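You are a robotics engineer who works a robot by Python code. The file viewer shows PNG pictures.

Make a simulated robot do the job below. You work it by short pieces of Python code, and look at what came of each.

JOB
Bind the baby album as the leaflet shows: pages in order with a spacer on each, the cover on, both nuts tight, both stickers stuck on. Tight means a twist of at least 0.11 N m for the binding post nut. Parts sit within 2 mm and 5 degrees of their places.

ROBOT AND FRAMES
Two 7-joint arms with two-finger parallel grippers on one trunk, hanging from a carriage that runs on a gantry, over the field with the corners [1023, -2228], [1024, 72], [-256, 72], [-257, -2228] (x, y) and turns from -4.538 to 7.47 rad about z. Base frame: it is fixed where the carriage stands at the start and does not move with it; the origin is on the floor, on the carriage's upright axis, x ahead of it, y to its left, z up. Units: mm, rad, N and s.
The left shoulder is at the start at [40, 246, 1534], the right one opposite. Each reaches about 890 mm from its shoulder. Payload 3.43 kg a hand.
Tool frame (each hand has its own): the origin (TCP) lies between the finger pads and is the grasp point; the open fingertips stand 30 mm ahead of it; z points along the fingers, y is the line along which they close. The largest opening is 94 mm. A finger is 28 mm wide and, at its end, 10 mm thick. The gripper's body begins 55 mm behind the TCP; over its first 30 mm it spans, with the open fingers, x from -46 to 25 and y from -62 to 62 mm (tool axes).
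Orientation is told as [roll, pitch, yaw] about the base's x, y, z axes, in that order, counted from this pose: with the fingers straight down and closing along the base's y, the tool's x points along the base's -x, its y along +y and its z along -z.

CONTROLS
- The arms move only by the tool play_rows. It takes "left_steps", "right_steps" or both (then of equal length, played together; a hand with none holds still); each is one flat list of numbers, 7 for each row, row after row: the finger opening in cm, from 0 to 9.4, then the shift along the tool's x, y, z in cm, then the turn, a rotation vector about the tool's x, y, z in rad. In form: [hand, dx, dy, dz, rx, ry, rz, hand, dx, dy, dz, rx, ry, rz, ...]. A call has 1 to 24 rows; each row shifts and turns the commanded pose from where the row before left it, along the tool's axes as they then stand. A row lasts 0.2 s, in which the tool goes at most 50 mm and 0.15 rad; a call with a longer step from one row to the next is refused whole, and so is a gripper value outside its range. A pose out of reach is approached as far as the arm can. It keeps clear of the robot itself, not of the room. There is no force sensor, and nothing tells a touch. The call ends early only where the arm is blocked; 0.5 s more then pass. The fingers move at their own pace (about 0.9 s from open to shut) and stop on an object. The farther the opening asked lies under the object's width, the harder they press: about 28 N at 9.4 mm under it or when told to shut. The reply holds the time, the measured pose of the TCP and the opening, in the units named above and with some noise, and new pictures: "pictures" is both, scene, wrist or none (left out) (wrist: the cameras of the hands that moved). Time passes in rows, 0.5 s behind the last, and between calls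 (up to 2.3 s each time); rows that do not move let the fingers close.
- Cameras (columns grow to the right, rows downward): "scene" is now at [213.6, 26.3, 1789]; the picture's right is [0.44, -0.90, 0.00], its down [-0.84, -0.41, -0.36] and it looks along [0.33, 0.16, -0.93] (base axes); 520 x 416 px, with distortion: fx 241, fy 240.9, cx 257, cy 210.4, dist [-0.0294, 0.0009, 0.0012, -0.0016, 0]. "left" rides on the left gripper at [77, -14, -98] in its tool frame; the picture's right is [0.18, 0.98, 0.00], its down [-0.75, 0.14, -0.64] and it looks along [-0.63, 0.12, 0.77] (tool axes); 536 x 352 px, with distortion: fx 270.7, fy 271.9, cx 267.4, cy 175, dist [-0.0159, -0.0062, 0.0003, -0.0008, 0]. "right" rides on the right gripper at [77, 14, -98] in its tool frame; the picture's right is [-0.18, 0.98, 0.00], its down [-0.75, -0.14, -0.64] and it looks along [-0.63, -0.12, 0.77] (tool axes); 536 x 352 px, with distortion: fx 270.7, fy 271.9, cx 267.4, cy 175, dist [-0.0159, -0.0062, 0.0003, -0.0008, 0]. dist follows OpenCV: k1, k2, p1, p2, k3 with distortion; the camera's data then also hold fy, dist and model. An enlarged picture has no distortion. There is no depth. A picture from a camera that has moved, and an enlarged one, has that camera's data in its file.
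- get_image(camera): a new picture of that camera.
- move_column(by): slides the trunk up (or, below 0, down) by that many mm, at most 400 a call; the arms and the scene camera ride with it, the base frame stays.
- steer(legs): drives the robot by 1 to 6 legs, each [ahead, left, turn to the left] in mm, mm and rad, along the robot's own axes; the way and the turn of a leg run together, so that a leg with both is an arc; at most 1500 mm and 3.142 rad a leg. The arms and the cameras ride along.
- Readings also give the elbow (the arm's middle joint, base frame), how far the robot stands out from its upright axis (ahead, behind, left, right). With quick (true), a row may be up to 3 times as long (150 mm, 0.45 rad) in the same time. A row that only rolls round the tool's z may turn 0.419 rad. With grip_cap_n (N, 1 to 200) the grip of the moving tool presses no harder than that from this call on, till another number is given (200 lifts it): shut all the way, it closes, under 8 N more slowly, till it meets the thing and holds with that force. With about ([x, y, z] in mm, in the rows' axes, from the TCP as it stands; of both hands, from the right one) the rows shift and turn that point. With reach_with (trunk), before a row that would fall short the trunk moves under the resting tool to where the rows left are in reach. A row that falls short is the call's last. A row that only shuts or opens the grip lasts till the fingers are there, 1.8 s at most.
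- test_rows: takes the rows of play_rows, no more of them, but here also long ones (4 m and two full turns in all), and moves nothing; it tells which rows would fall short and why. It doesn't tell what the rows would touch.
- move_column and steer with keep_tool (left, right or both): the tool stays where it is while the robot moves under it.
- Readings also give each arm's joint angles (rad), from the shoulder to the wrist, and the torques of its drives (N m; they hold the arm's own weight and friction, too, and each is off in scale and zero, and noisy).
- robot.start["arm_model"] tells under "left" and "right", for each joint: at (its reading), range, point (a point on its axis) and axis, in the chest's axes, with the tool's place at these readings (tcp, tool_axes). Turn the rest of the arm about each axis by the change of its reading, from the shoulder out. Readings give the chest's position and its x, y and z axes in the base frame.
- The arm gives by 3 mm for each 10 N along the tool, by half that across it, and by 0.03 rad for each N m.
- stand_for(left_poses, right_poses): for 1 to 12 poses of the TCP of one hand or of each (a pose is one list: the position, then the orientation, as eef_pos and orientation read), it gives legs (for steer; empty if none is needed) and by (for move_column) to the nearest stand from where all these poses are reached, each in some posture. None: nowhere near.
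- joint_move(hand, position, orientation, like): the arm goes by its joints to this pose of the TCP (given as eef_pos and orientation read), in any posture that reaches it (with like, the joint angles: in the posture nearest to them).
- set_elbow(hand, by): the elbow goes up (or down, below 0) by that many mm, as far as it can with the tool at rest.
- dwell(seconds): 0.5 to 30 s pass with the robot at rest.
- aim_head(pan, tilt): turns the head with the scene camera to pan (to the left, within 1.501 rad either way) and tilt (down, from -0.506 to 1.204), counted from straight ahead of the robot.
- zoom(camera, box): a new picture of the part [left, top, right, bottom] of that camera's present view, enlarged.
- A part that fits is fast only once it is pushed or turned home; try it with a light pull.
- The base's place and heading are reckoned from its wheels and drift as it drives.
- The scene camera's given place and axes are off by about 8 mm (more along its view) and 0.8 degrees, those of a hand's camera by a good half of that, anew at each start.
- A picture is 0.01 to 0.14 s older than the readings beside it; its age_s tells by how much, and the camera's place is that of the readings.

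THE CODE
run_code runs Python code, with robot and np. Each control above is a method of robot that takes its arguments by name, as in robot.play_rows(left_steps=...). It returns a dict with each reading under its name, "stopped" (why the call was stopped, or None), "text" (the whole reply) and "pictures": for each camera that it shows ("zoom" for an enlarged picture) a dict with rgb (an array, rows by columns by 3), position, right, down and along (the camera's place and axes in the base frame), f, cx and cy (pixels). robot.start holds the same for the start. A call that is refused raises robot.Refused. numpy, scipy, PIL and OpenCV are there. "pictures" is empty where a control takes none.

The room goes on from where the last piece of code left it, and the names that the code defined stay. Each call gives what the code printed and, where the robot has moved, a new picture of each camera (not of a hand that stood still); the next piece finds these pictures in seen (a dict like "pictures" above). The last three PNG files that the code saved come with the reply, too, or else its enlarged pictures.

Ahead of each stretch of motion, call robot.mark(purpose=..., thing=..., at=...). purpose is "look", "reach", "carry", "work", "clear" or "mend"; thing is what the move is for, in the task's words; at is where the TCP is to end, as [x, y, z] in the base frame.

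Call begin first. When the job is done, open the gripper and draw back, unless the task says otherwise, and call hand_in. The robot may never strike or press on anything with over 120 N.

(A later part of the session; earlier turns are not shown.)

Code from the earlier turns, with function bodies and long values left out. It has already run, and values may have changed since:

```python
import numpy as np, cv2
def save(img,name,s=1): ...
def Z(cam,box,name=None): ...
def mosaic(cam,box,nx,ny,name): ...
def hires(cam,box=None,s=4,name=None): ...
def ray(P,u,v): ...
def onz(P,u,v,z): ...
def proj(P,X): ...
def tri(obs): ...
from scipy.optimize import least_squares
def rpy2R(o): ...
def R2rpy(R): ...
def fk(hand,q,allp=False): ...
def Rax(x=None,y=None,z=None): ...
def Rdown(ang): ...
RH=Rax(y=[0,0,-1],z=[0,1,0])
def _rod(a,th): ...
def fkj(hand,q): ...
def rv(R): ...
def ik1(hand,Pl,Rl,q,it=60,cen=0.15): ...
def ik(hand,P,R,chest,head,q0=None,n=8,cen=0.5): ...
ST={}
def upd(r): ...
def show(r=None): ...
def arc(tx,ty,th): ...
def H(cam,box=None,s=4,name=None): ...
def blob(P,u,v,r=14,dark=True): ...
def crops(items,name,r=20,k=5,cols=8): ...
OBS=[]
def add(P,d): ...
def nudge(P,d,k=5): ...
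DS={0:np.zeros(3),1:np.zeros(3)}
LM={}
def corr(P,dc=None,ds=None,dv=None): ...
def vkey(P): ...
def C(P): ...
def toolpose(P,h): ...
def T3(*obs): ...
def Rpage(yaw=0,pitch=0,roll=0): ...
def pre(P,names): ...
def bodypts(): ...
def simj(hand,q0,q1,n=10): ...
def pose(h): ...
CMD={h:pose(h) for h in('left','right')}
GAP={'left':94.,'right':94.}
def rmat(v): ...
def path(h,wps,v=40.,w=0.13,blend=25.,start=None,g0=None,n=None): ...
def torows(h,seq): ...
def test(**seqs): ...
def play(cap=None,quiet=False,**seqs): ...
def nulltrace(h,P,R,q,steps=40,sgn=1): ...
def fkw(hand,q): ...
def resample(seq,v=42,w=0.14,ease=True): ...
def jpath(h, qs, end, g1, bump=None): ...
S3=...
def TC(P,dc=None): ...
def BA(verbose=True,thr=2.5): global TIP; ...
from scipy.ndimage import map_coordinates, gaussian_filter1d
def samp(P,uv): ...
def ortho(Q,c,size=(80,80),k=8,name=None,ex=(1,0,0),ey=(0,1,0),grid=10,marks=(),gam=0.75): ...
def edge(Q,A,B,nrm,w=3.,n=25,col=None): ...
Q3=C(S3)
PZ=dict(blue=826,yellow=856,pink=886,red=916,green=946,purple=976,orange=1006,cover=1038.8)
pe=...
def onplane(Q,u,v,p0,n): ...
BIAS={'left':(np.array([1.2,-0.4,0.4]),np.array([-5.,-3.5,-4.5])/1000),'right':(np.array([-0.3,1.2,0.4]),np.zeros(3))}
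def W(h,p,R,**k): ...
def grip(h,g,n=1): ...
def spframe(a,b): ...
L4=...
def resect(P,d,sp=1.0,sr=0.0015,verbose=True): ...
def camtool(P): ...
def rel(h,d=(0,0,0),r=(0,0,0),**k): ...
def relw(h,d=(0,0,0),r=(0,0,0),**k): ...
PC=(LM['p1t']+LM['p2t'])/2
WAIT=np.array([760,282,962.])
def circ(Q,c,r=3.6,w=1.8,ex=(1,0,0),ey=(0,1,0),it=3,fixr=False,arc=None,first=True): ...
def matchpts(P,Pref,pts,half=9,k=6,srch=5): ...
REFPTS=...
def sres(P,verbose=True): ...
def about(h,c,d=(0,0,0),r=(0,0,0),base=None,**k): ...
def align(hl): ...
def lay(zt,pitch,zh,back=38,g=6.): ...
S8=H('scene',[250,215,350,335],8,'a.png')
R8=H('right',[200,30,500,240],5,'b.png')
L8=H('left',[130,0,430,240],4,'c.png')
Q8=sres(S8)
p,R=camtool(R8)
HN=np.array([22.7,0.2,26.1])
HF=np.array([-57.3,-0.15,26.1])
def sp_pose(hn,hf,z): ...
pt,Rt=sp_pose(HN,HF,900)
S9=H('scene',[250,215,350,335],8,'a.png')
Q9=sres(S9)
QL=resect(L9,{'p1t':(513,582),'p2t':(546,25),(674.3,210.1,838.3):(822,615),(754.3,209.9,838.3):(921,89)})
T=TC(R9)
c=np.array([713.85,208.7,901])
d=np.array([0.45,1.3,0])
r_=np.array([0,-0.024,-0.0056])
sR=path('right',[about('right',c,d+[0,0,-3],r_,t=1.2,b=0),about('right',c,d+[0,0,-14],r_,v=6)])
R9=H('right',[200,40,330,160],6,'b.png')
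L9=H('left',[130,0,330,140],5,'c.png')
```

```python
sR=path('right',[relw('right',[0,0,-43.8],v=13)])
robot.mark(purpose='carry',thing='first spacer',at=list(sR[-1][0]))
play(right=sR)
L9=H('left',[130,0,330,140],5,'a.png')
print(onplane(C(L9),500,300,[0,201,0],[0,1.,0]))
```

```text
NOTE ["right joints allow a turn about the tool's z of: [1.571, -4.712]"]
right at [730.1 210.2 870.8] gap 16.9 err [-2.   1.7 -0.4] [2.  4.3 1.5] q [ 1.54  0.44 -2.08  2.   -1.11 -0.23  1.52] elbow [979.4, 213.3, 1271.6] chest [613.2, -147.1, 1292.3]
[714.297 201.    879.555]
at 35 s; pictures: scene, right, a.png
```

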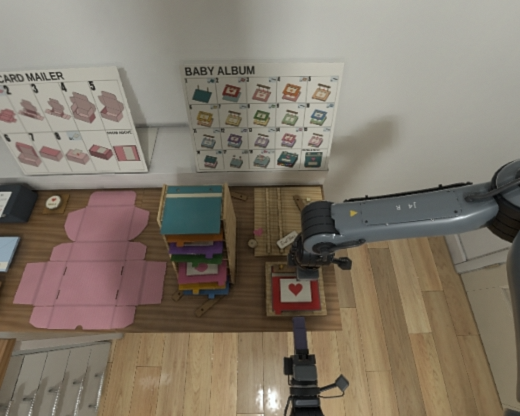

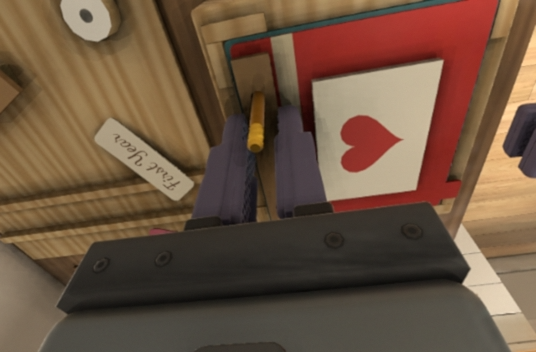

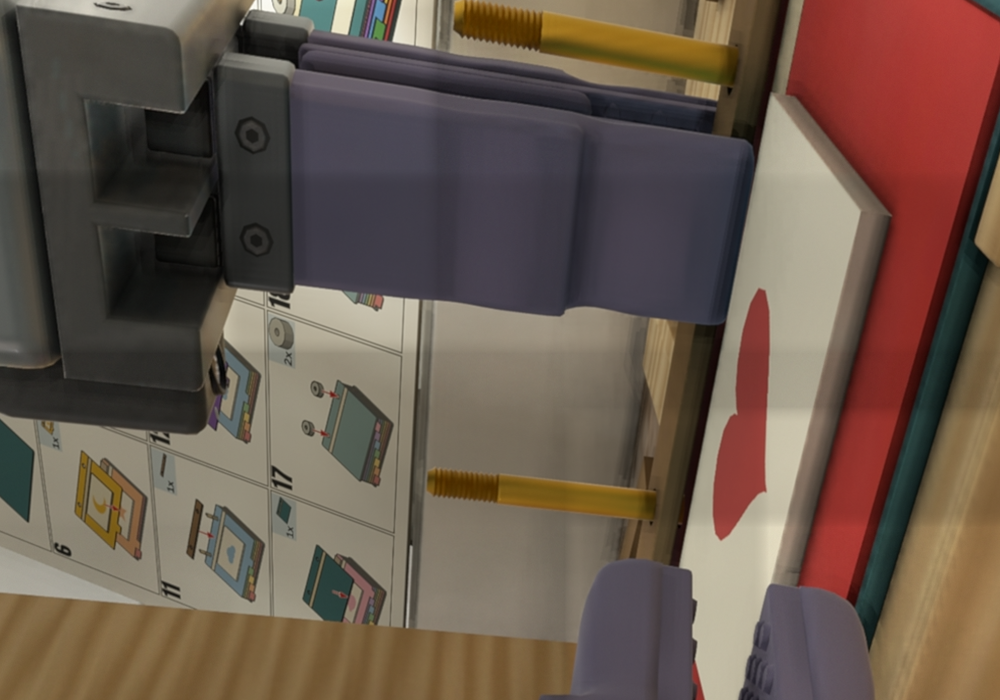

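```python
a=relw('right',[0,0,-1.2]); s=[(a['p'],a['R'],0.),(a['p'],a['R'],25.),(a['p'],a['R'],25.),(a['p'],a['R'],25.)]
s+=path('right',[dict(p=a['p']+[0,0,68],R=a['R'],g=30)],start=s[-1][:2],g0=25,v=25)
robot.mark(purpose='clear',thing='first spacer',at=list(s[-1][0]))
play(right=s)
S10=H('scene',[250,215,350,335],6,'a.png')
before={h:pose(h) for h in CMD}; chest0=np.array(ST['chest position'])
robot.mark(purpose='reach',thing='orange page (shift the stand)',at=list(pose('left')[0]))
r=upd(robot.steer(legs=[arc(690,-158,np.pi/2)],keep_tool='left')); print(r['text'])
STAND=2; DS[2]=np.zeros(3)
S11=H('scene',[120,165,330,345],6,'b.png')
```

```text
NOTE ["right joints allow a turn about the tool's z of: [1.396, -4.712]"]
right at [731.1 210.2 937.2] gap 29.9 err [-1.   1.7 -0.8] [ 3.   0.3 -1.5] q [ 1.7   0.47 -2.02  2.12 -1.2  -0.1   1.62] elbow [986.9, 204.0, 1316.6] chest [613.2, -147.0, 1290.1]
time: 39.3
left_eef_pos: [712.8, 51.3, 863.3]
left_orientation: [-1.435, -0.003, -3.139]
left_finger_gap: 6.9
left_joint angles: [-0.407, 0.117, -1.375, 1.66, 1.388, 0.255, 1.6]
left_joint torques: [-3.09, -6.88, -2.92, 5.07, 0.01, 0.93, -0.03]
left_elbow: [438.6, -243.8, 977.7]
right_eef_pos: [809.9, 199.4, 938.2]
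right_orientation: [-0.001, 0.019, 3.134]
right_finger_gap: 29.9
right_joint angles: [1.696, 0.466, -2.018, 2.121, -1.197, -0.103, 1.618]
right_joint torques: [13.68, -0.88, 4.23, 0.16, -0.2, -0.02, 0.2]
right_elbow: [1068.0, 199.2, 1317.1]
trunk travel left (down, up): [-524.0, 257.0]
robot x, y, heading: [696.1, -155.6, 1.577]
stands out: [418.0, 159.0, 319.0, 447.0]
chest position: [692.5, -156.4, 1290.2]
chest axes: [[0.0013, 1.0, -0.0002], [-1.0, 0.0013, 0.0001], [0.0001, 0.0002, 1.0]]
head pan, tilt: [0.002, 1.15]
at 39 s; pictures: scene, right, a.png, b.png
```

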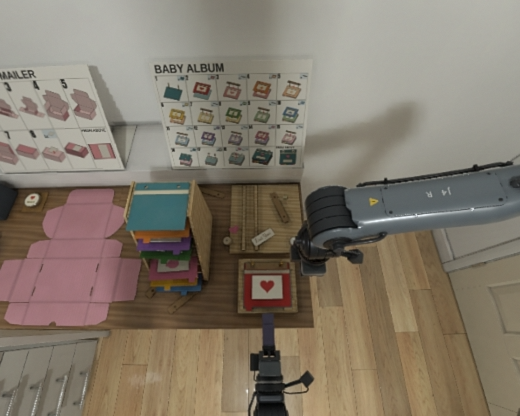

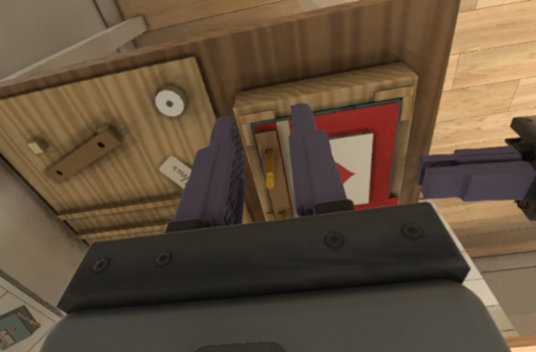

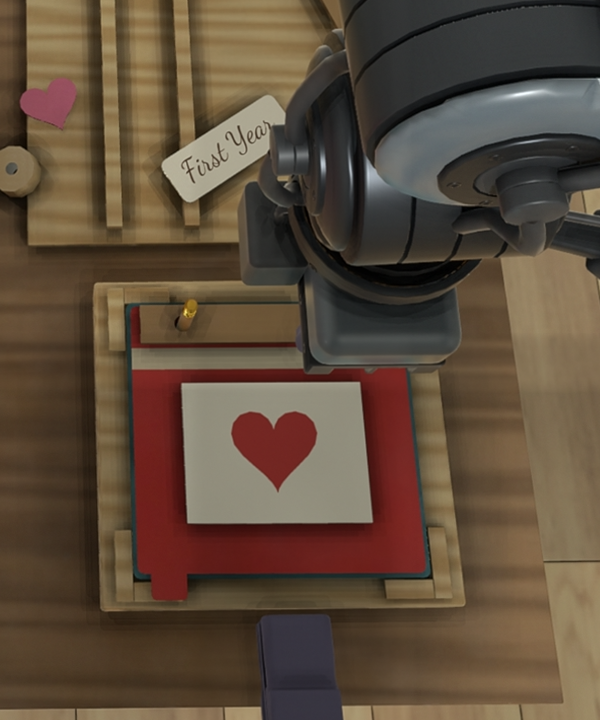

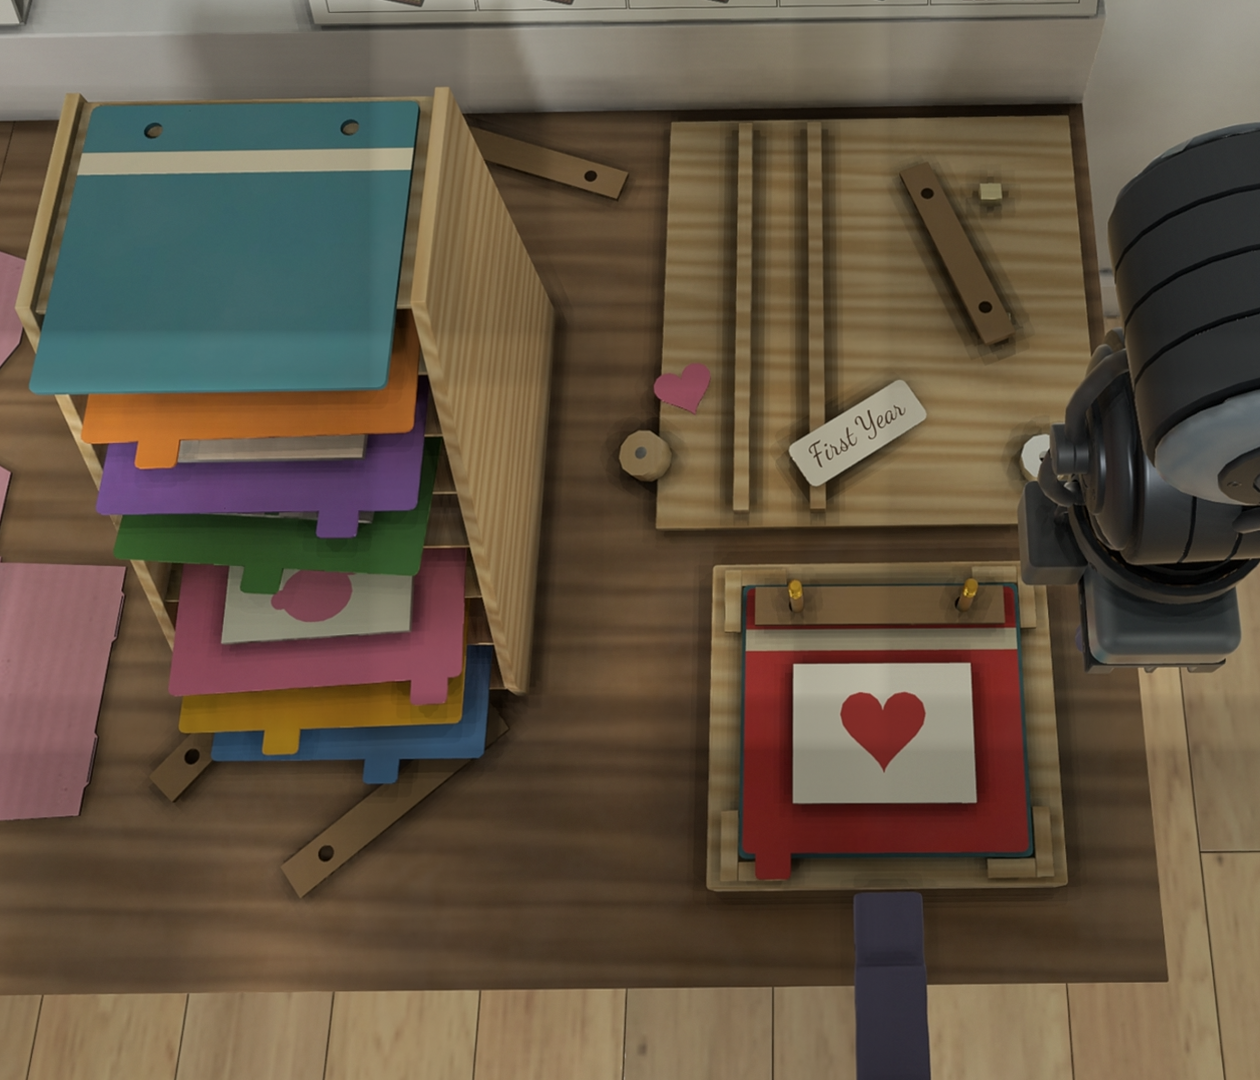

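```python
Q10=sres(S10); Q11=sres(S11)
print(Q11['position']-Q10['position'])
add(S11,{'p1t':(795,584),'p2t':(971,583),'spR_n':(985,307,12),'spR_f':(927,193,11),'bd_fl':(656,529),'bd_bl':(671,123),'bd_br':(1068,116),'cov_l':(153,130,15),'cov_r':(350,127,15),'spG_n':(191,756,14),'spF_n':(325,853,14),'spB_r':(590,176,11),'rail1':(741,510),'rail2':(818,509),'cube':(990,191),'nutB':(640,453)})
for o in OBS:
    if o[1] is S11: print(o[0],(proj(Q11,LM[o[0]])-o[2:4]).round(1),end='; ')
def page(Q,k,z=None):
    z=PZ[k]+1.3 if z is None else z; A,B=PG0[k]; A=np.array([*A,z]); B=np.array([*B,z]); u=(B-A)/np.linalg.norm(B-A); n=np.array([-u[1],u[0],0])
    a,b,e=edge(Q,A+u*5,B-u*5,n,w=2,n=60); u=(b-a)/np.linalg.norm(b-a); n=np.array([-u[1],u[0],0])
    l=edge(Q,A+n*4,A+n*12,u,w=2,n=10); r=edge(Q,B+n*4,B+n*12,u,w=2,n=10)
    sl=((l[0]+l[1])/2-a)@u; sr=((r[0]+r[1])/2-a)@u; c=a+u*(sl+sr)/2
    print(k,'front centre',c.round(2),'yaw',round(np.arctan2(u[1],u[0]),4),'width',round(sr-sl,2),e,l[2],r[2]); return c,np.arctan2(u[1],u[0])
PG0={k:[onz(Q3,*x,PZ[k]+1)[:2] for x in v] for k,v in pe.items()}; PZ['cover']=1036
print(); PG={}
for k in('orange','yellow','green','blue','purple','pink'): page(Q3,k); PG[k]=page(Q11,k)
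PG['cover']=page(Q11,'cover',1038.8)
```

```text
5 refs resect [-0.16  0.12  1.56] [0.6 0.1 0.5] res [0.5 0.5 0.2 0.6 0.7]
12 refs resect [-0.34  0.61  0.13] [ 0.1  0.1 -0.1] res [0.5 0.4 0.4 0.5 1.  0.6 0.6 0.5 0.4 1.2 0.3 1.3]
[79.22  -8.813 -0.73 ]
p1t [0.2 3.1]; p2t [1.1 2. ]; spR_n [1.  1.2]; spR_f [0.8 0.9]; bd_fl [0.4 0.3]; bd_bl [ 0.6 -0.9]; bd_br [ 1.  -0.3]; cov_l [2.1 0.6]; cov_r [2.4 0.9]; spG_n [0.8 0.7]; spF_n [1.3 0.8]; spB_r [0.8 0.6]; rail1 [0.2 0.5]; rail2 [0.5 0.2]; cube [1.2 0.7]; nutB [1.2 0.1]; 
orange front centre [ 463.54  245.61 1007.3 ] yaw 0.0216 width 130.08 0.12 0.03 0.02
orange front centre [ 463.28  245.89 1007.3 ] yaw 0.0231 width 130.34 0.09 0.04 0.04
yellow front centre [454.78 155.   857.3 ] yaw 0.023 width 130.2 0.04 0.03 0.05
yellow front centre [454.48 155.3  857.3 ] yaw 0.0233 width 130.38 0.05 0.03 0.02
green front centre [454.11 208.6  947.3 ] yaw -0.072 width 130.22 0.2 0.0 0.03
green front centre [453.84 208.92 947.3 ] yaw -0.0682 width 130.42 0.12 0.04 0.04
blue front centre [459.17 144.24 827.3 ] yaw -0.0002 width 130.08 0.04 0.05 0.0
blue front centre [458.87 144.61 827.3 ] yaw 0.0002 width 130.29 0.06 0.04 0.04
purple front centre [459.27 223.93 977.3 ] yaw 0.0007 width 130.22 0.12 0.03 0.04
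purple front centre [459.   224.27 977.3 ] yaw 0.0011 width 130.42 0.25 0.02 0.03
pink front centre [460.62 169.13 887.3 ] yaw 0.0534 width 130.17 0.07 0.03 0.02
pink front centre [460.39 169.33 887.3 ] yaw 0.0541 width 130.19 0.07 0.03 0.01
cover front centre [ 458.76  253.56 1038.8 ] yaw -0.0008 width 133.84 0.03 0.0 0.02
at 39 s; pictures: none, as the robot has not moved
```

```python
CMD['right']=(CMD['right'][0]+[79.2,-9.0,0],CMD['right'][1]); CMD['left']=(CMD['left'][0]+[-0.3,0,0],CMD['left'][1])
print(pose('right')[0]-CMD['right'][0],pose('left')[0]-CMD['left'][0])
BIAS['right']=(np.array([-0.8,1.2,-1.2]),np.array([1,-1.,0])/1000)
BIAS['left']=(np.array([1.0,0.4,1.0]),np.array([0,-3.,-0.5])/1000)
def pgrip(k,dz=0.9):
    c,yaw=PG[k]; R=Rpage(yaw); return np.array([c[0],c[1],PZ[k]+dz])-R[:,2]*13,R
pg,Rg=pgrip('orange')
sL=path('left',[W('left',[620,45,935],RH,b=60),W('left',pg-Rg[:,2]*100+[10,0,0],Rg,g=14,b=45),W('left',pg-Rg[:,2]*40,Rg,v=32,b=10),W('left',pg,Rg,v=18)],v=45)
cR,RR_=spframe(LM['spR_n'],LM['spR_f']); hov=cR+RR_@[18,0,-75]
sR=path('right',[W('right',hov+[5,-40,35],RR_,g=34,b=35),W('right',hov,RR_,v=20)],v=40)
r=test(left=sL,right=sR)
if 'short' not in r['text']:
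    robot.mark(purpose='reach',thing='orange page (left hand); second spacer (right hand)',at=list(pg))
    play(left=sL,right=sR)
    L12=H('left',[130,0,430,240],4,'a.png'); R12=H('right',[100,0,480,250],4,'b.png')
```

```text
[-1.425 -0.086  0.193] [-0.043  0.672  0.338]
13 rows: every row is in reach
NOTE ["left joints allow a turn about the tool's z of: [4.712, -1.222]", "right joints allow a turn about the tool's z of: [0.873, -5.585]"]
left at [ 462.7  234.1 1007.2] gap 14.0 err [0.1 1.6 1.3] [ 1.2 -2.  -2.1] q [-0.34  0.76 -0.82  2.33  1.05 -0.16  1.71] elbow [228.0, -182.2, 1036.9] chest [692.6, -156.3, 1290.7]
right at [766.4 403.3 893.1] gap 33.4 err [-0.5  1.1  1.1] [0.9 2.2 2.8] q [ 1.53  0.06 -2.04  0.99 -1.23  0.28  2.18] elbow [931.5, 223.8, 1262.9] chest [692.6, -156.3, 1290.7]
at 42 s; pictures: scene, right, left, a.png, b.png
```

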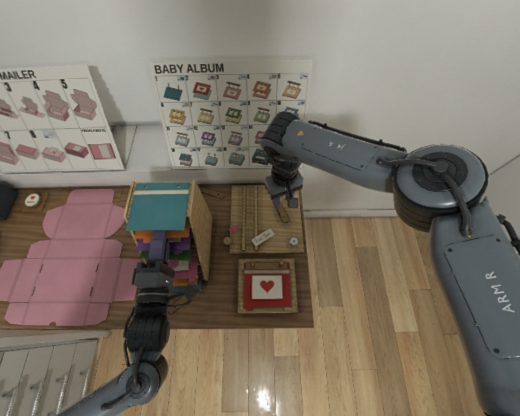

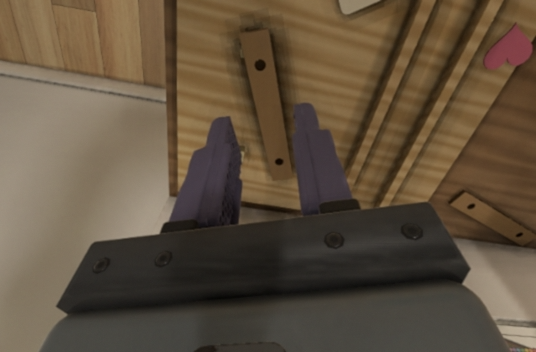

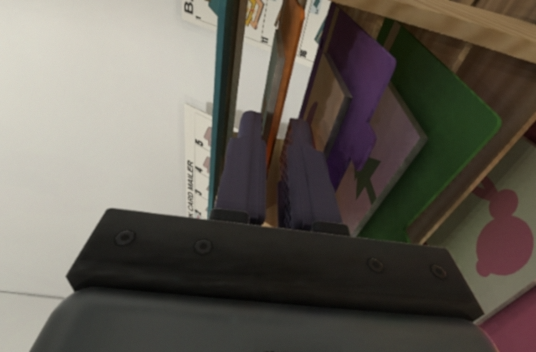

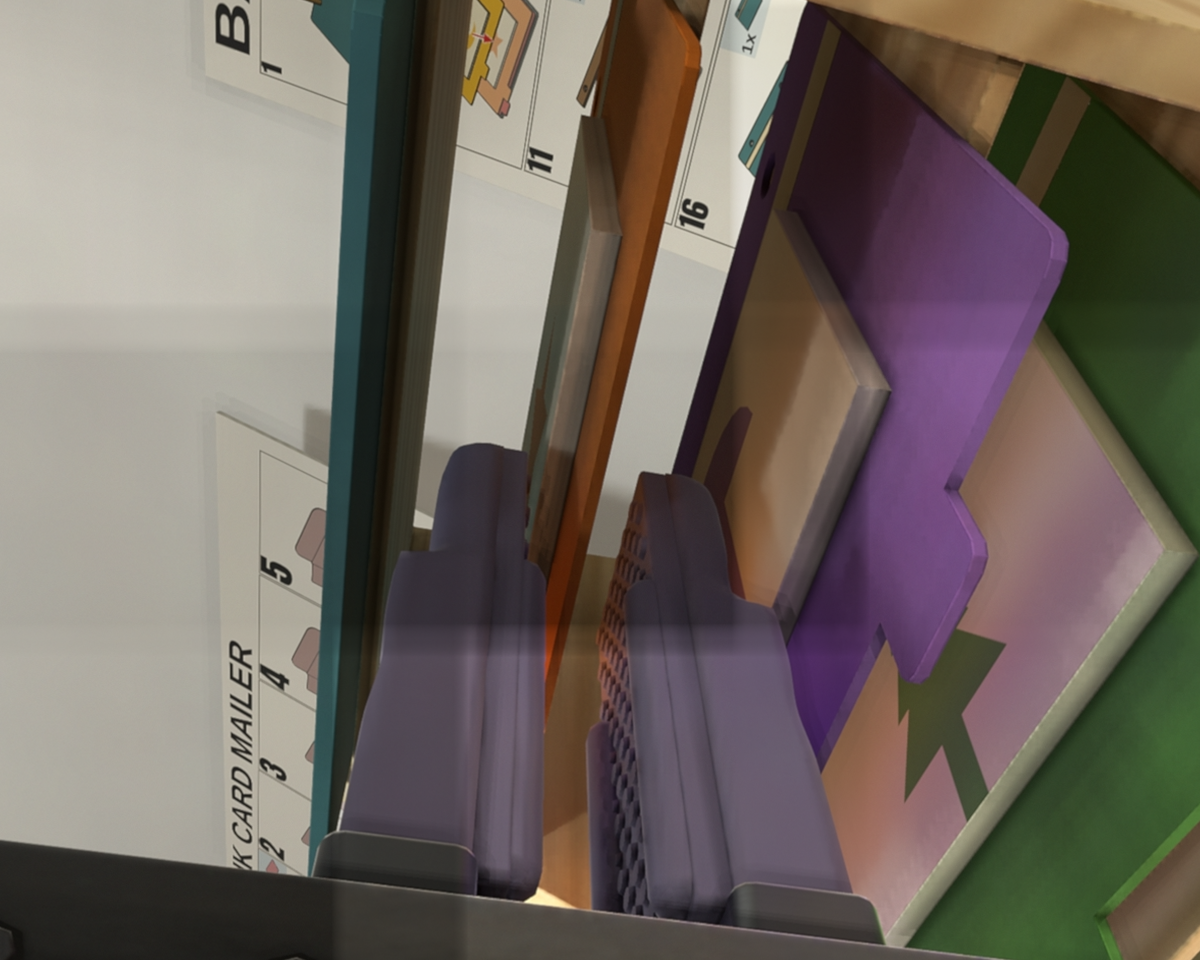

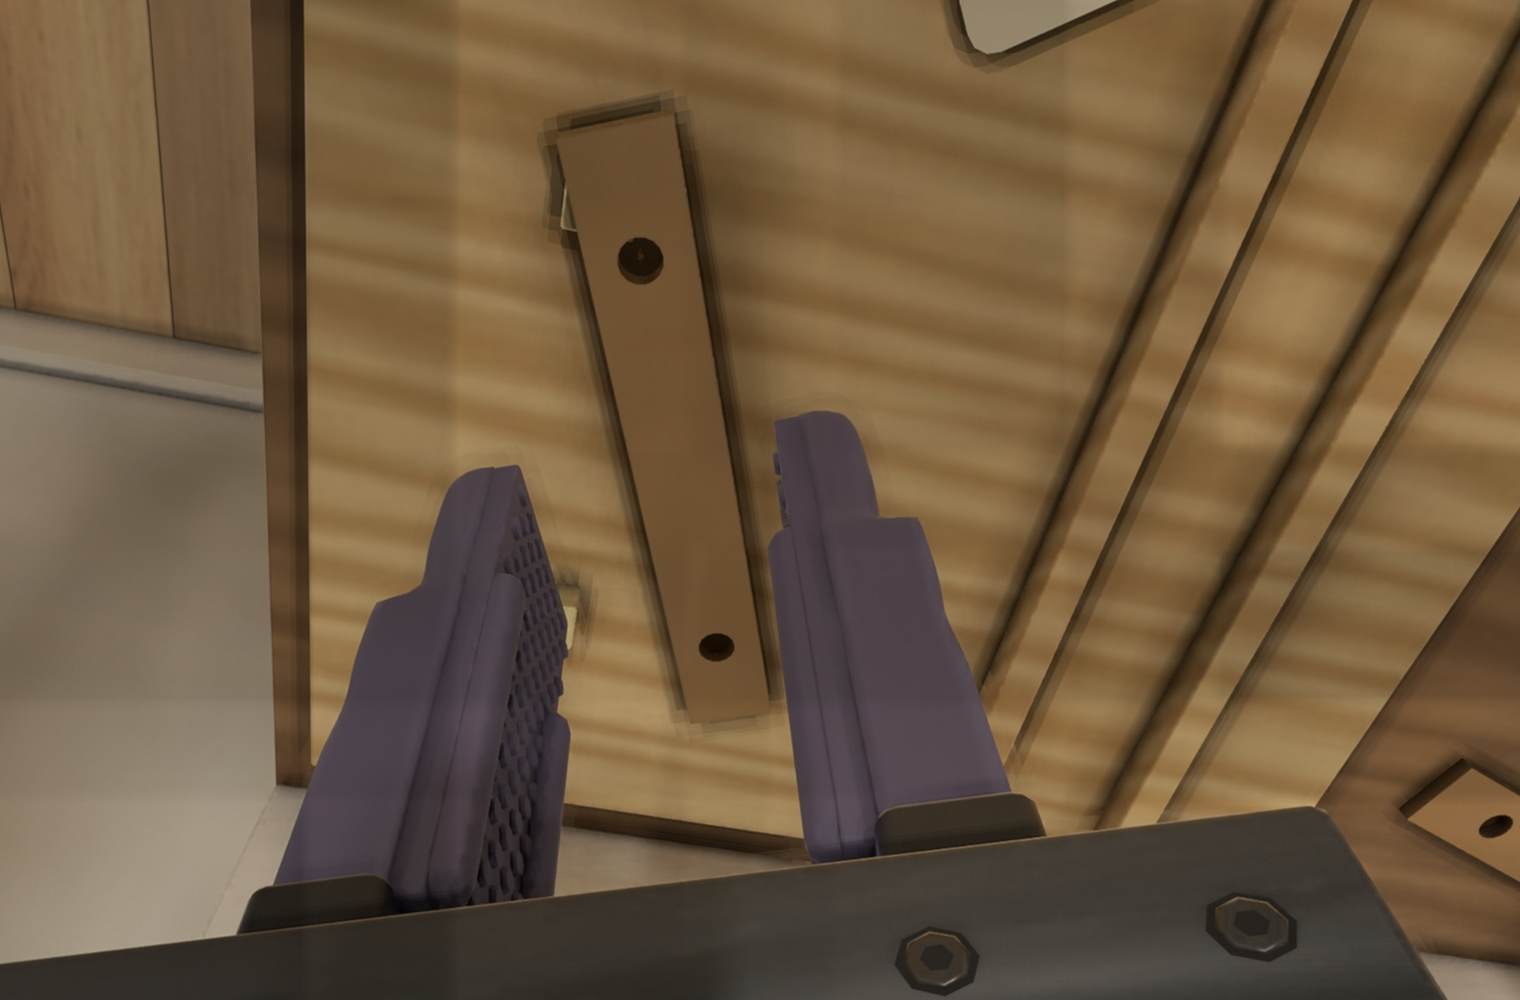

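```python
def sp_in_tool(P,nuv,fuv,slope):
    "both holes in the tool frame; slope: world height of near minus far hole"
    T=TC(P); R=toolpose(P,P['cam'])[1]; up=R.T@[0,0,1.]; ds=[]
    for u,v in(nuv,fuv):
        c=onplane(T,u,v,[0,0,74],[0,0,1.]); c,r,e=circ(T,c,r=3.7,w=1.5); d=c-T['position']; ds.append(d/np.linalg.norm(d)); print('hole r',r,e,end=' ')
    f=lambda t:[np.linalg.norm(t[0]*ds[0]-t[1]*ds[1])-80,(t[0]*ds[0]-t[1]*ds[1])@up-slope]
    t=least_squares(f,[180,220]).x; return T['position']+t[0]*ds[0],T['position']+t[1]*ds[1]
def page_in_tool(P):
    T=TC(P); a,b,e=edge(T,[58,0,12.5],[18,0,12.5],[0,1,0],w=4,col=(-1,1,1)); print('page lower edge y',a[1].round(2),b[1].round(2),e); return (a[1]+b[1])/2-0.65
hn,hf=sp_in_tool(R12,(640,260),(716,647),LM['spR_n'][2]-LM['spR_f'][2]); print(hn,hf)
dy=page_in_tool(L12); page_in_tool(L4)
def sp_grasp(h,hn,hf,s=18,depth=3.6):
    u=(hn-hf)/80; B=Rax(x=u,z=np.array([0,0,1.])-u[2]*u); t=(hn+hf)/2+B@[s,0,depth-30]; print('move',t,rv(B)); return t,rv(B)
t,r_=sp_grasp('right',hn,hf)
robot.mark(purpose='reach',thing='orange page (left hand); second spacer (right hand)',at=list(pose('right')[0]+pose('right')[1]@t))
sR=path('right',[rel('right',t,r_,g=28)],v=14); sR=sR+[sR[-1]]+[(sR[-1][0],sR[-1][1],0.)]
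a=relw('left',[0,0,max(0,0.6-dy)])
play(right=sR,left=[(a['p'],a['R'],GAP['left'])]*(len(sR)-1)+[(a['p'],a['R'],0.)])
```

```text
hole r 3.67 0.01 hole r 3.64 0.0 [22.297  0.045 76.085] [-57.703  -0.16   76.167]
page lower edge y 0.5 0.51 0.0
page lower edge y 1.7 1.72 0.01
move [ 0.27  -0.011 49.708] [-0.     0.001  0.003]
NOTE ["left joints allow a turn about the tool's z of: [4.712, -1.222]", "right joints allow a turn about the tool's z of: [1.047, -5.411]"]
right at [766.5 398.9 844. ] gap 16.5 err [-2.1  1.5  1.4] [ 0.9  2.4 -5.7] q [ 1.44  0.02 -2.07  0.9  -1.17  0.25  2.15] elbow [919.8, 218.5, 1233.8] chest [692.6, -156.3, 1290.7]
left at [ 462.3  234.1 1007.3] gap 0.5 err [-0.3  1.6  0.7] [ 1.2 -2.  -2.1] q [-0.34  0.76 -0.82  2.33  1.05 -0.16  1.71] elbow [229.3, -180.3, 1040.0] chest [692.6, -156.3, 1290.7]
at 45 s; pictures: scene, right, left
```

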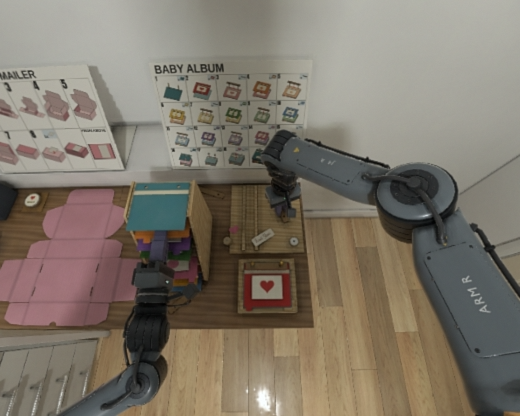

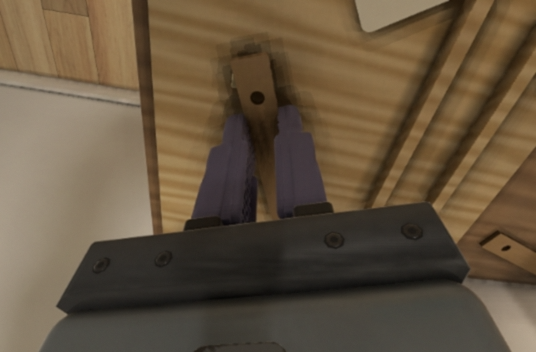

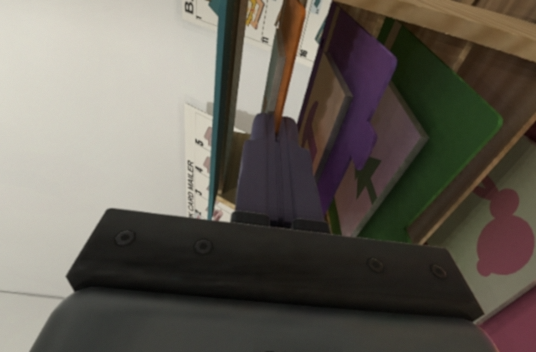

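```python
HOVL=[PC[0],87.5,897.5]
sL=path('left',[relw('left',[0,-8,2.5],v=10,b=4),relw('left',[1,-118,3],v=32,b=22),W('left',[618,98,1000],RH,b=45),W('left',[712,87.5,930],RH,b=20),W('left',HOVL,RH,v=18)],v=42)
sR=path('right',[rel('right',[0,0,-50],v=25,b=30),W('right',WAIT,Rdown(0))],v=25,w=0.12)
r=test(left=sL,right=sR)
if 'short' not in r['text']:
    robot.mark(purpose='carry',thing='orange page',at=HOVL)
    play(left=sL,right=sR)
    S13=H('scene',[225,215,325,335],8,'a.png'); R13=H('right',[200,30,500,240],4,'b.png')
```

```text
14 rows: every row is in reach
NOTE ["left joints allow a turn about the tool's z of: [4.538, -1.745]", "right joints allow a turn about the tool's z of: [1.571, -4.712]"]
left at [714.2  89.1 897.6] gap 0.5 err [0.9 2.  1.1] [ 0.2 -3.   4.1] q [-0.51  0.07 -1.16  1.74  1.12  0.44  1.48] elbow [452.8, -271.9, 987.8] chest [692.7, -156.3, 1290.7]
right at [759.9 282.1 964.3] gap 16.5 err [-0.9  1.3  1.1] [ 3.   1.  -4.6] q [ 1.81  0.29 -2.07  1.82 -1.1   0.12  1.51] elbow [1007.5, 209.9, 1353.2] chest [692.7, -156.3, 1290.7]
at 48 s; pictures: scene, right, left, a.png, b.png
```

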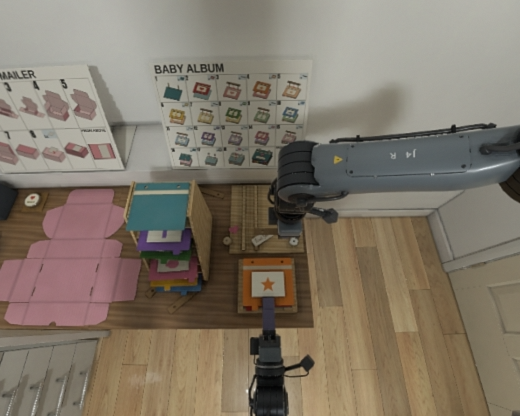

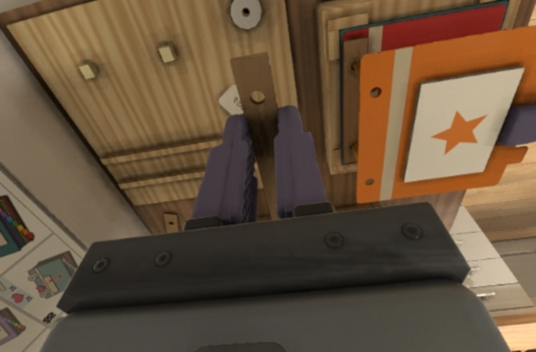

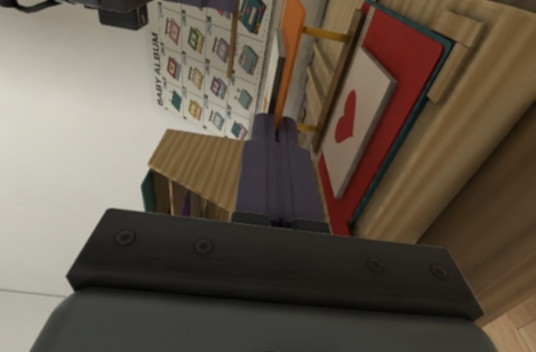

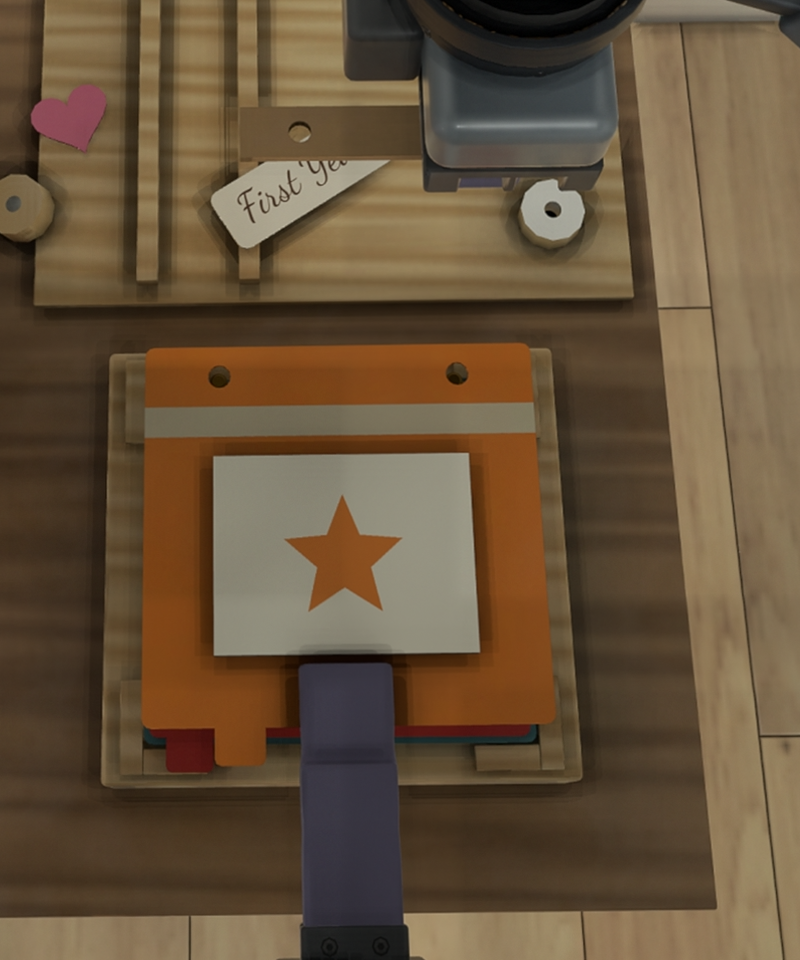

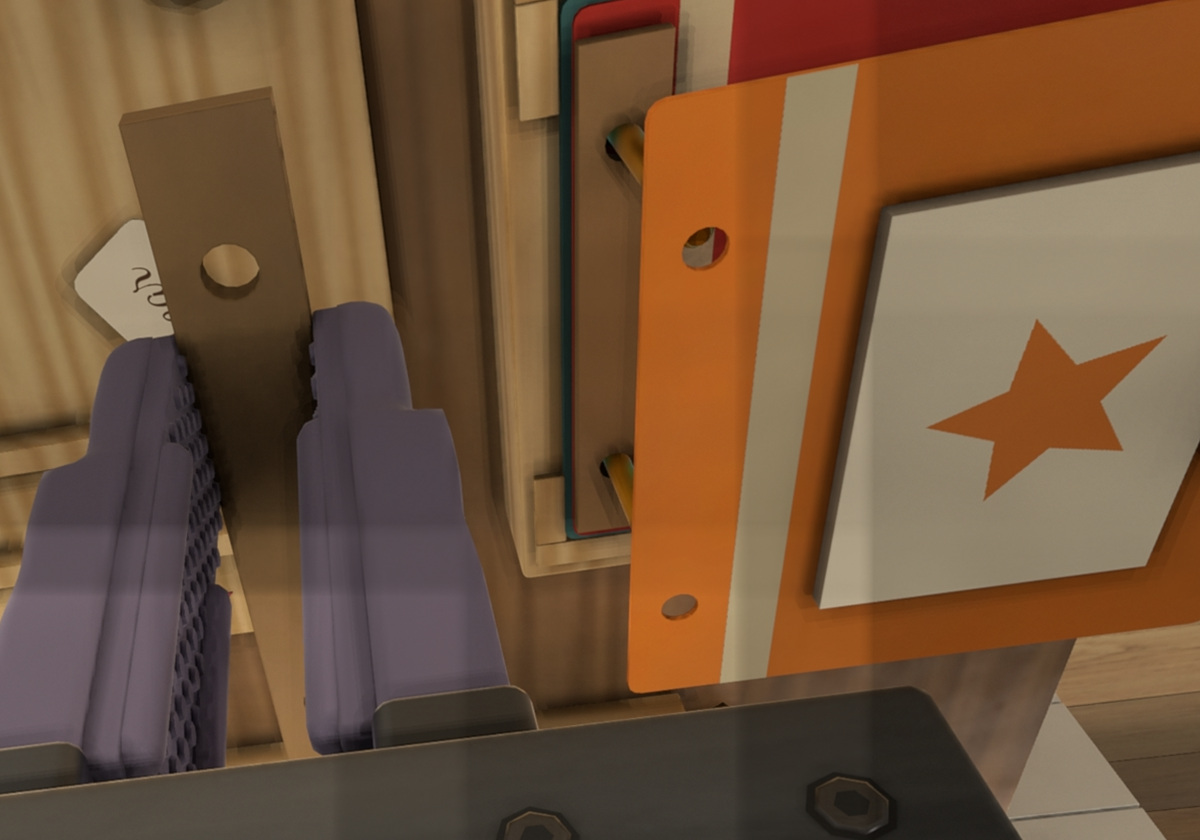

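```python
def holes_scene(Q,z,guess=None):
    g=[LM['p1t'],LM['p2t']] if guess is None else guess; out=[]
    for x in g:
        c=np.array([x[0],x[1],z]); k=10; im=ortho(Q,c,(18,18),k,grid=0,gam=1).astype(np.float32)
        bg=np.median(np.r_[im[k:2*k].reshape(-1,3),im[:,:k].reshape(-1,3),im[:,-k:].reshape(-1,3)],0); m=np.minimum(np.linalg.norm(im-bg,axis=2),25).astype(np.float32)
        ker=cv2.getStructuringElement(cv2.MORPH_ELLIPSE,(73,73)).astype(np.float32); ring=np.pad(ker,8); k2=cv2.getStructuringElement(cv2.MORPH_ELLIPSE,(89,89)).astype(np.float32)-ring
        sc=cv2.matchTemplate(m,(ring/ring.sum()-k2/k2.sum()).astype(np.float32),cv2.TM_CCORR); _,_,_,(u,v)=cv2.minMaxLoc(sc)
        out.append(circ(Q,c+[(u+44)/k-9,9-(v+44)/k,0],r=3.7,w=1.1))
    return out
def page_meas(S,name='a.png',dz=0.6):
    Q=sres(S); z=pose('left')[0][2]+dz; o=holes_scene(Q,z); hl=[x[0] for x in o]; D=np.linalg.norm(hl[0]-hl[1])
    print(o,'pitch',round(D,2),'z by pitch',round(z+(D-80)/80*(Q['position'][2]-z),1))
    save(np.hstack([ortho(Q,LM[k]*[1,1,0]+[0,0,z],(16,16),25,grid=0,marks=[(*h_,3.7),(*onz(Q,*proj(Q,LM[k]),z),1.7)]) for k,h_ in zip(('p1t','p2t'),hl)]),name)
    return hl
hl=page_meas(S13); print(align(hl))
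m=matchpts(R13,R8,[LM['bk_bl']+[-3,3,0],LM['bk_br']+[-12,3,0],LM['nutA']]); print(m)
QR=resect(R13,{'bk_bl':(563,540),(674.3,210.1,842.3):(617,468),(754.3,209.9,842.3):(625,141)})
Q=C(S13)
for h_,(u,v) in zip(hl,((679,606),(705,247))):
    b=circ(QR,onz(QR,u,v,898),r=3.7,w=1.2)[0]; print(tri([(Q,*proj(Q,h_)),(QR,*proj(QR,b))]))
```

```text
7 refs resect [-0.19  0.33  0.15] [0.3 0.1 0.3] res [0.4 0.4 0.3 0.6 0.5 0.8 0.9]
[(array([674.375, 210.666, 898.2  ]), 3.74, 0.06), (array([754.211, 210.725, 898.2  ]), 3.73, 0.04)] pitch 79.84 z by pitch 896.9
(array([714.293, 210.695, 898.2  ]), array([ 0.008, -0.701,  0.   ]), np.float64(-0.0026936780713495774))
[((np.float64(643.7575018908514), np.float64(224.9990069727906), np.float64(837.0545862816174)), (np.float64(557.3510743492134), np.float64(551.3657697673526)), 0.8932588696479797), ((np.float64(769.536102296636), np.float64(225.09371725865194), np.float64(837.0885570370141)), (np.float64(546.3090037995656), np.float64(62.656489952150764)), 0.8753814101219177)]
resect [ 0.38 -0.73  0.1 ] [-0.3  0.2  1. ] res [5.  4.7 0.2]
(array([674.659, 210.47 , 896.301]), [0.69, 0.69])
(array([754.803, 210.626, 896.431]), [0.64, 0.64])
at 48 s; pictures: a.png
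```

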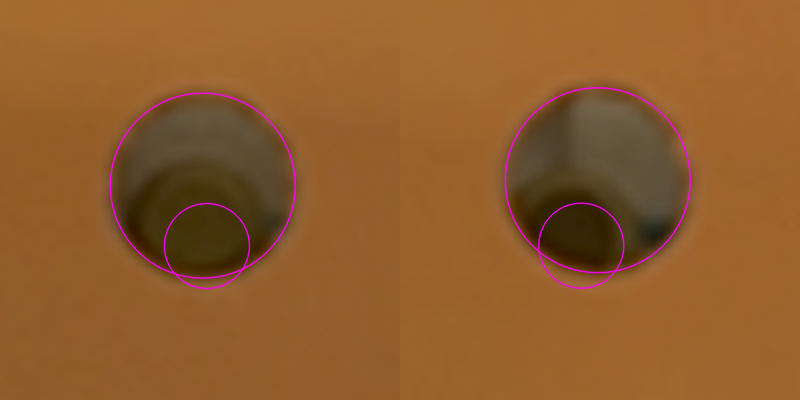

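```python
ims=[]
for P in(S3,S8,S11):
    Q=C(P); ims.append(np.hstack([ortho(Q,LM[k],(16,16),20,grid=0,marks=[(*LM[k],1.7)]) for k in('p1t','p2t')]+[ortho(Q,LM[k],(16,16),20,grid=0,marks=[(*LM[k],.2)]) for k in('bk_bl','bk_fl','bk_fr')]))
save(np.vstack(ims),'a.png')
for P in(S8,S11,S13):
    Q=C(P); print([(onz(Q,*b,a[2])-a).round(2)[:2].tolist() for a,b,c in matchpts(P,S3,REFPTS[9:13])])
```

```text
[[0.1, -0.07], [-0.13, 0.15], [-0.02, 0.15], [-0.12, -0.04]]
[[0.14, 0.05], [0.4, -0.12], [0.06, -0.06]]
[[0.19, 0.08], [0.17, -0.2]]
at 48 s; pictures: a.png
```

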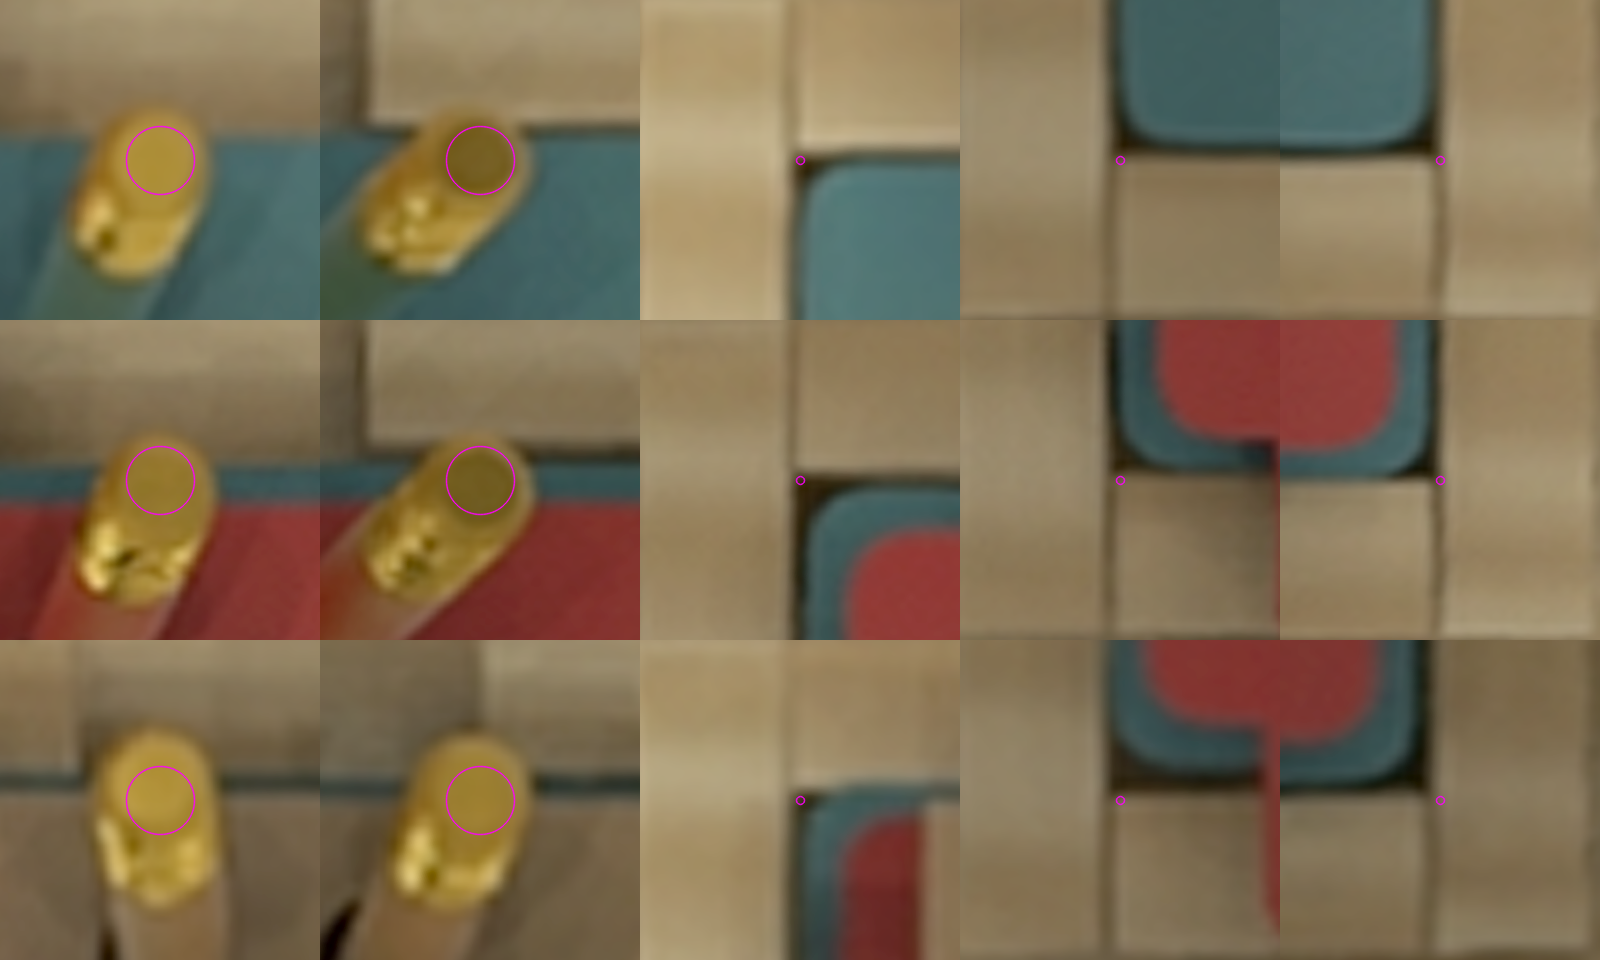

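```python
POST=[LM['p1t'].copy(),LM['p2t'].copy()]
def gold(I): return I[...,0]+I[...,1]-2*I[...,2]
def posts(Q,name=None,upd_=True):
    global PC
    out=[]
    for p in POST:
        c=p.copy()
        for it in range(3):
            th=np.linspace(0.35,np.pi-0.35,24); o=np.arange(4.6,1.2,-0.04); D=np.c_[np.cos(th),np.sin(th),0*th]
            I=samp(Q,proj(Q,c+o[None,:,None]*D[:,None,:])); g=gaussian_filter1d(gold(I),4,axis=1,order=1); g[:,:4]=0; g[:,-4:]=0; rr=o[g.argmax(1)]
            s=least_squares(lambda q:np.hypot(rr*np.cos(th)-q[0],rr*np.sin(th)-q[1])-2.6,[0,0],loss='cauchy',f_scale=0.15); c=c+[*s.x,0]
        out.append(c)
    print('posts',out[0].round(2),out[1].round(2),round(np.linalg.norm(out[0]-out[1]),2))
    if name: save(np.hstack([ortho(Q,c,(14,14),20,grid=0,marks=[(*c,2.6)]) for c in out]),name)
    if upd_:
        m=(out[0]+out[1])/2; u=(out[1]-out[0])/np.linalg.norm(out[1]-out[0]); POST[:]=[m-40*u,m+40*u]; PC=m
    return out
posts(C(S3),upd_=False); posts(C(S8),upd_=False); posts(C(S11),'a.png')
def align(hl):
    hc=(hl[0]+hl[1])/2; dy=np.arctan2(*(POST[1]-POST[0])[[1,0]])-np.arctan2(*(hl[1]-hl[0])[[1,0]])
    return hc,np.array([PC[0]-hc[0],PC[1]-hc[1],0]),dy
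hl=[x[0] for x in holes_scene(C(S13),897.2)]
hc,d,dyaw=align(hl); print(hc,d,dyaw)
```

```text
posts [673.77 209.97 889.75] [753.62 210.12 889.8 ] 79.85
posts [674.17 209.71 889.75] [754.03 209.71 889.8 ] 79.86
posts [674.1  210.82 889.75] [753.78 210.43 889.8 ] 79.68
[714.325 210.917 897.2  ] [-0.388 -0.295  0.   ] -0.005746452620477082
at 48 s; pictures: a.png
```

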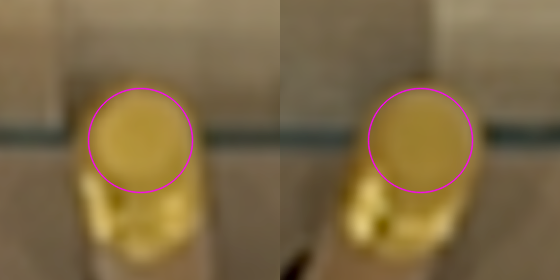

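```python
def thread(hl,zto=884.5,thing='page'):
    hc,d,dyaw=align(hl); print('fix',d,dyaw)
    s=path('left',[about('left',hc,d+[0,0,-2.5],[0,0,dyaw],t=1.0,b=0),about('left',hc,d+[0,0,zto-hc[2]],[0,0,dyaw],v=6)])
    robot.mark(purpose='carry',thing=thing,at=list(s[-1][0])); play(left=s)
    return H('right',[300,30,500,220],4,'b.png')
R14=thread(hl,thing='orange page')
```

```text
fix [-0.388 -0.295  0.   ] -0.005746452620477082
NOTE ["left joints allow a turn about the tool's z of: [4.538, -1.745]"]
left at [712.5  87.  885.1] gap 0.5 err [0.3 0.2 1.3] [ 1.2 -0.  -1.3] q [-0.51  0.07 -1.14  1.7   1.11  0.46  1.52] elbow [450.6, -268.2, 989.0] chest [692.7, -156.3, 1290.7]
at 49 s; pictures: scene, left, b.png
```

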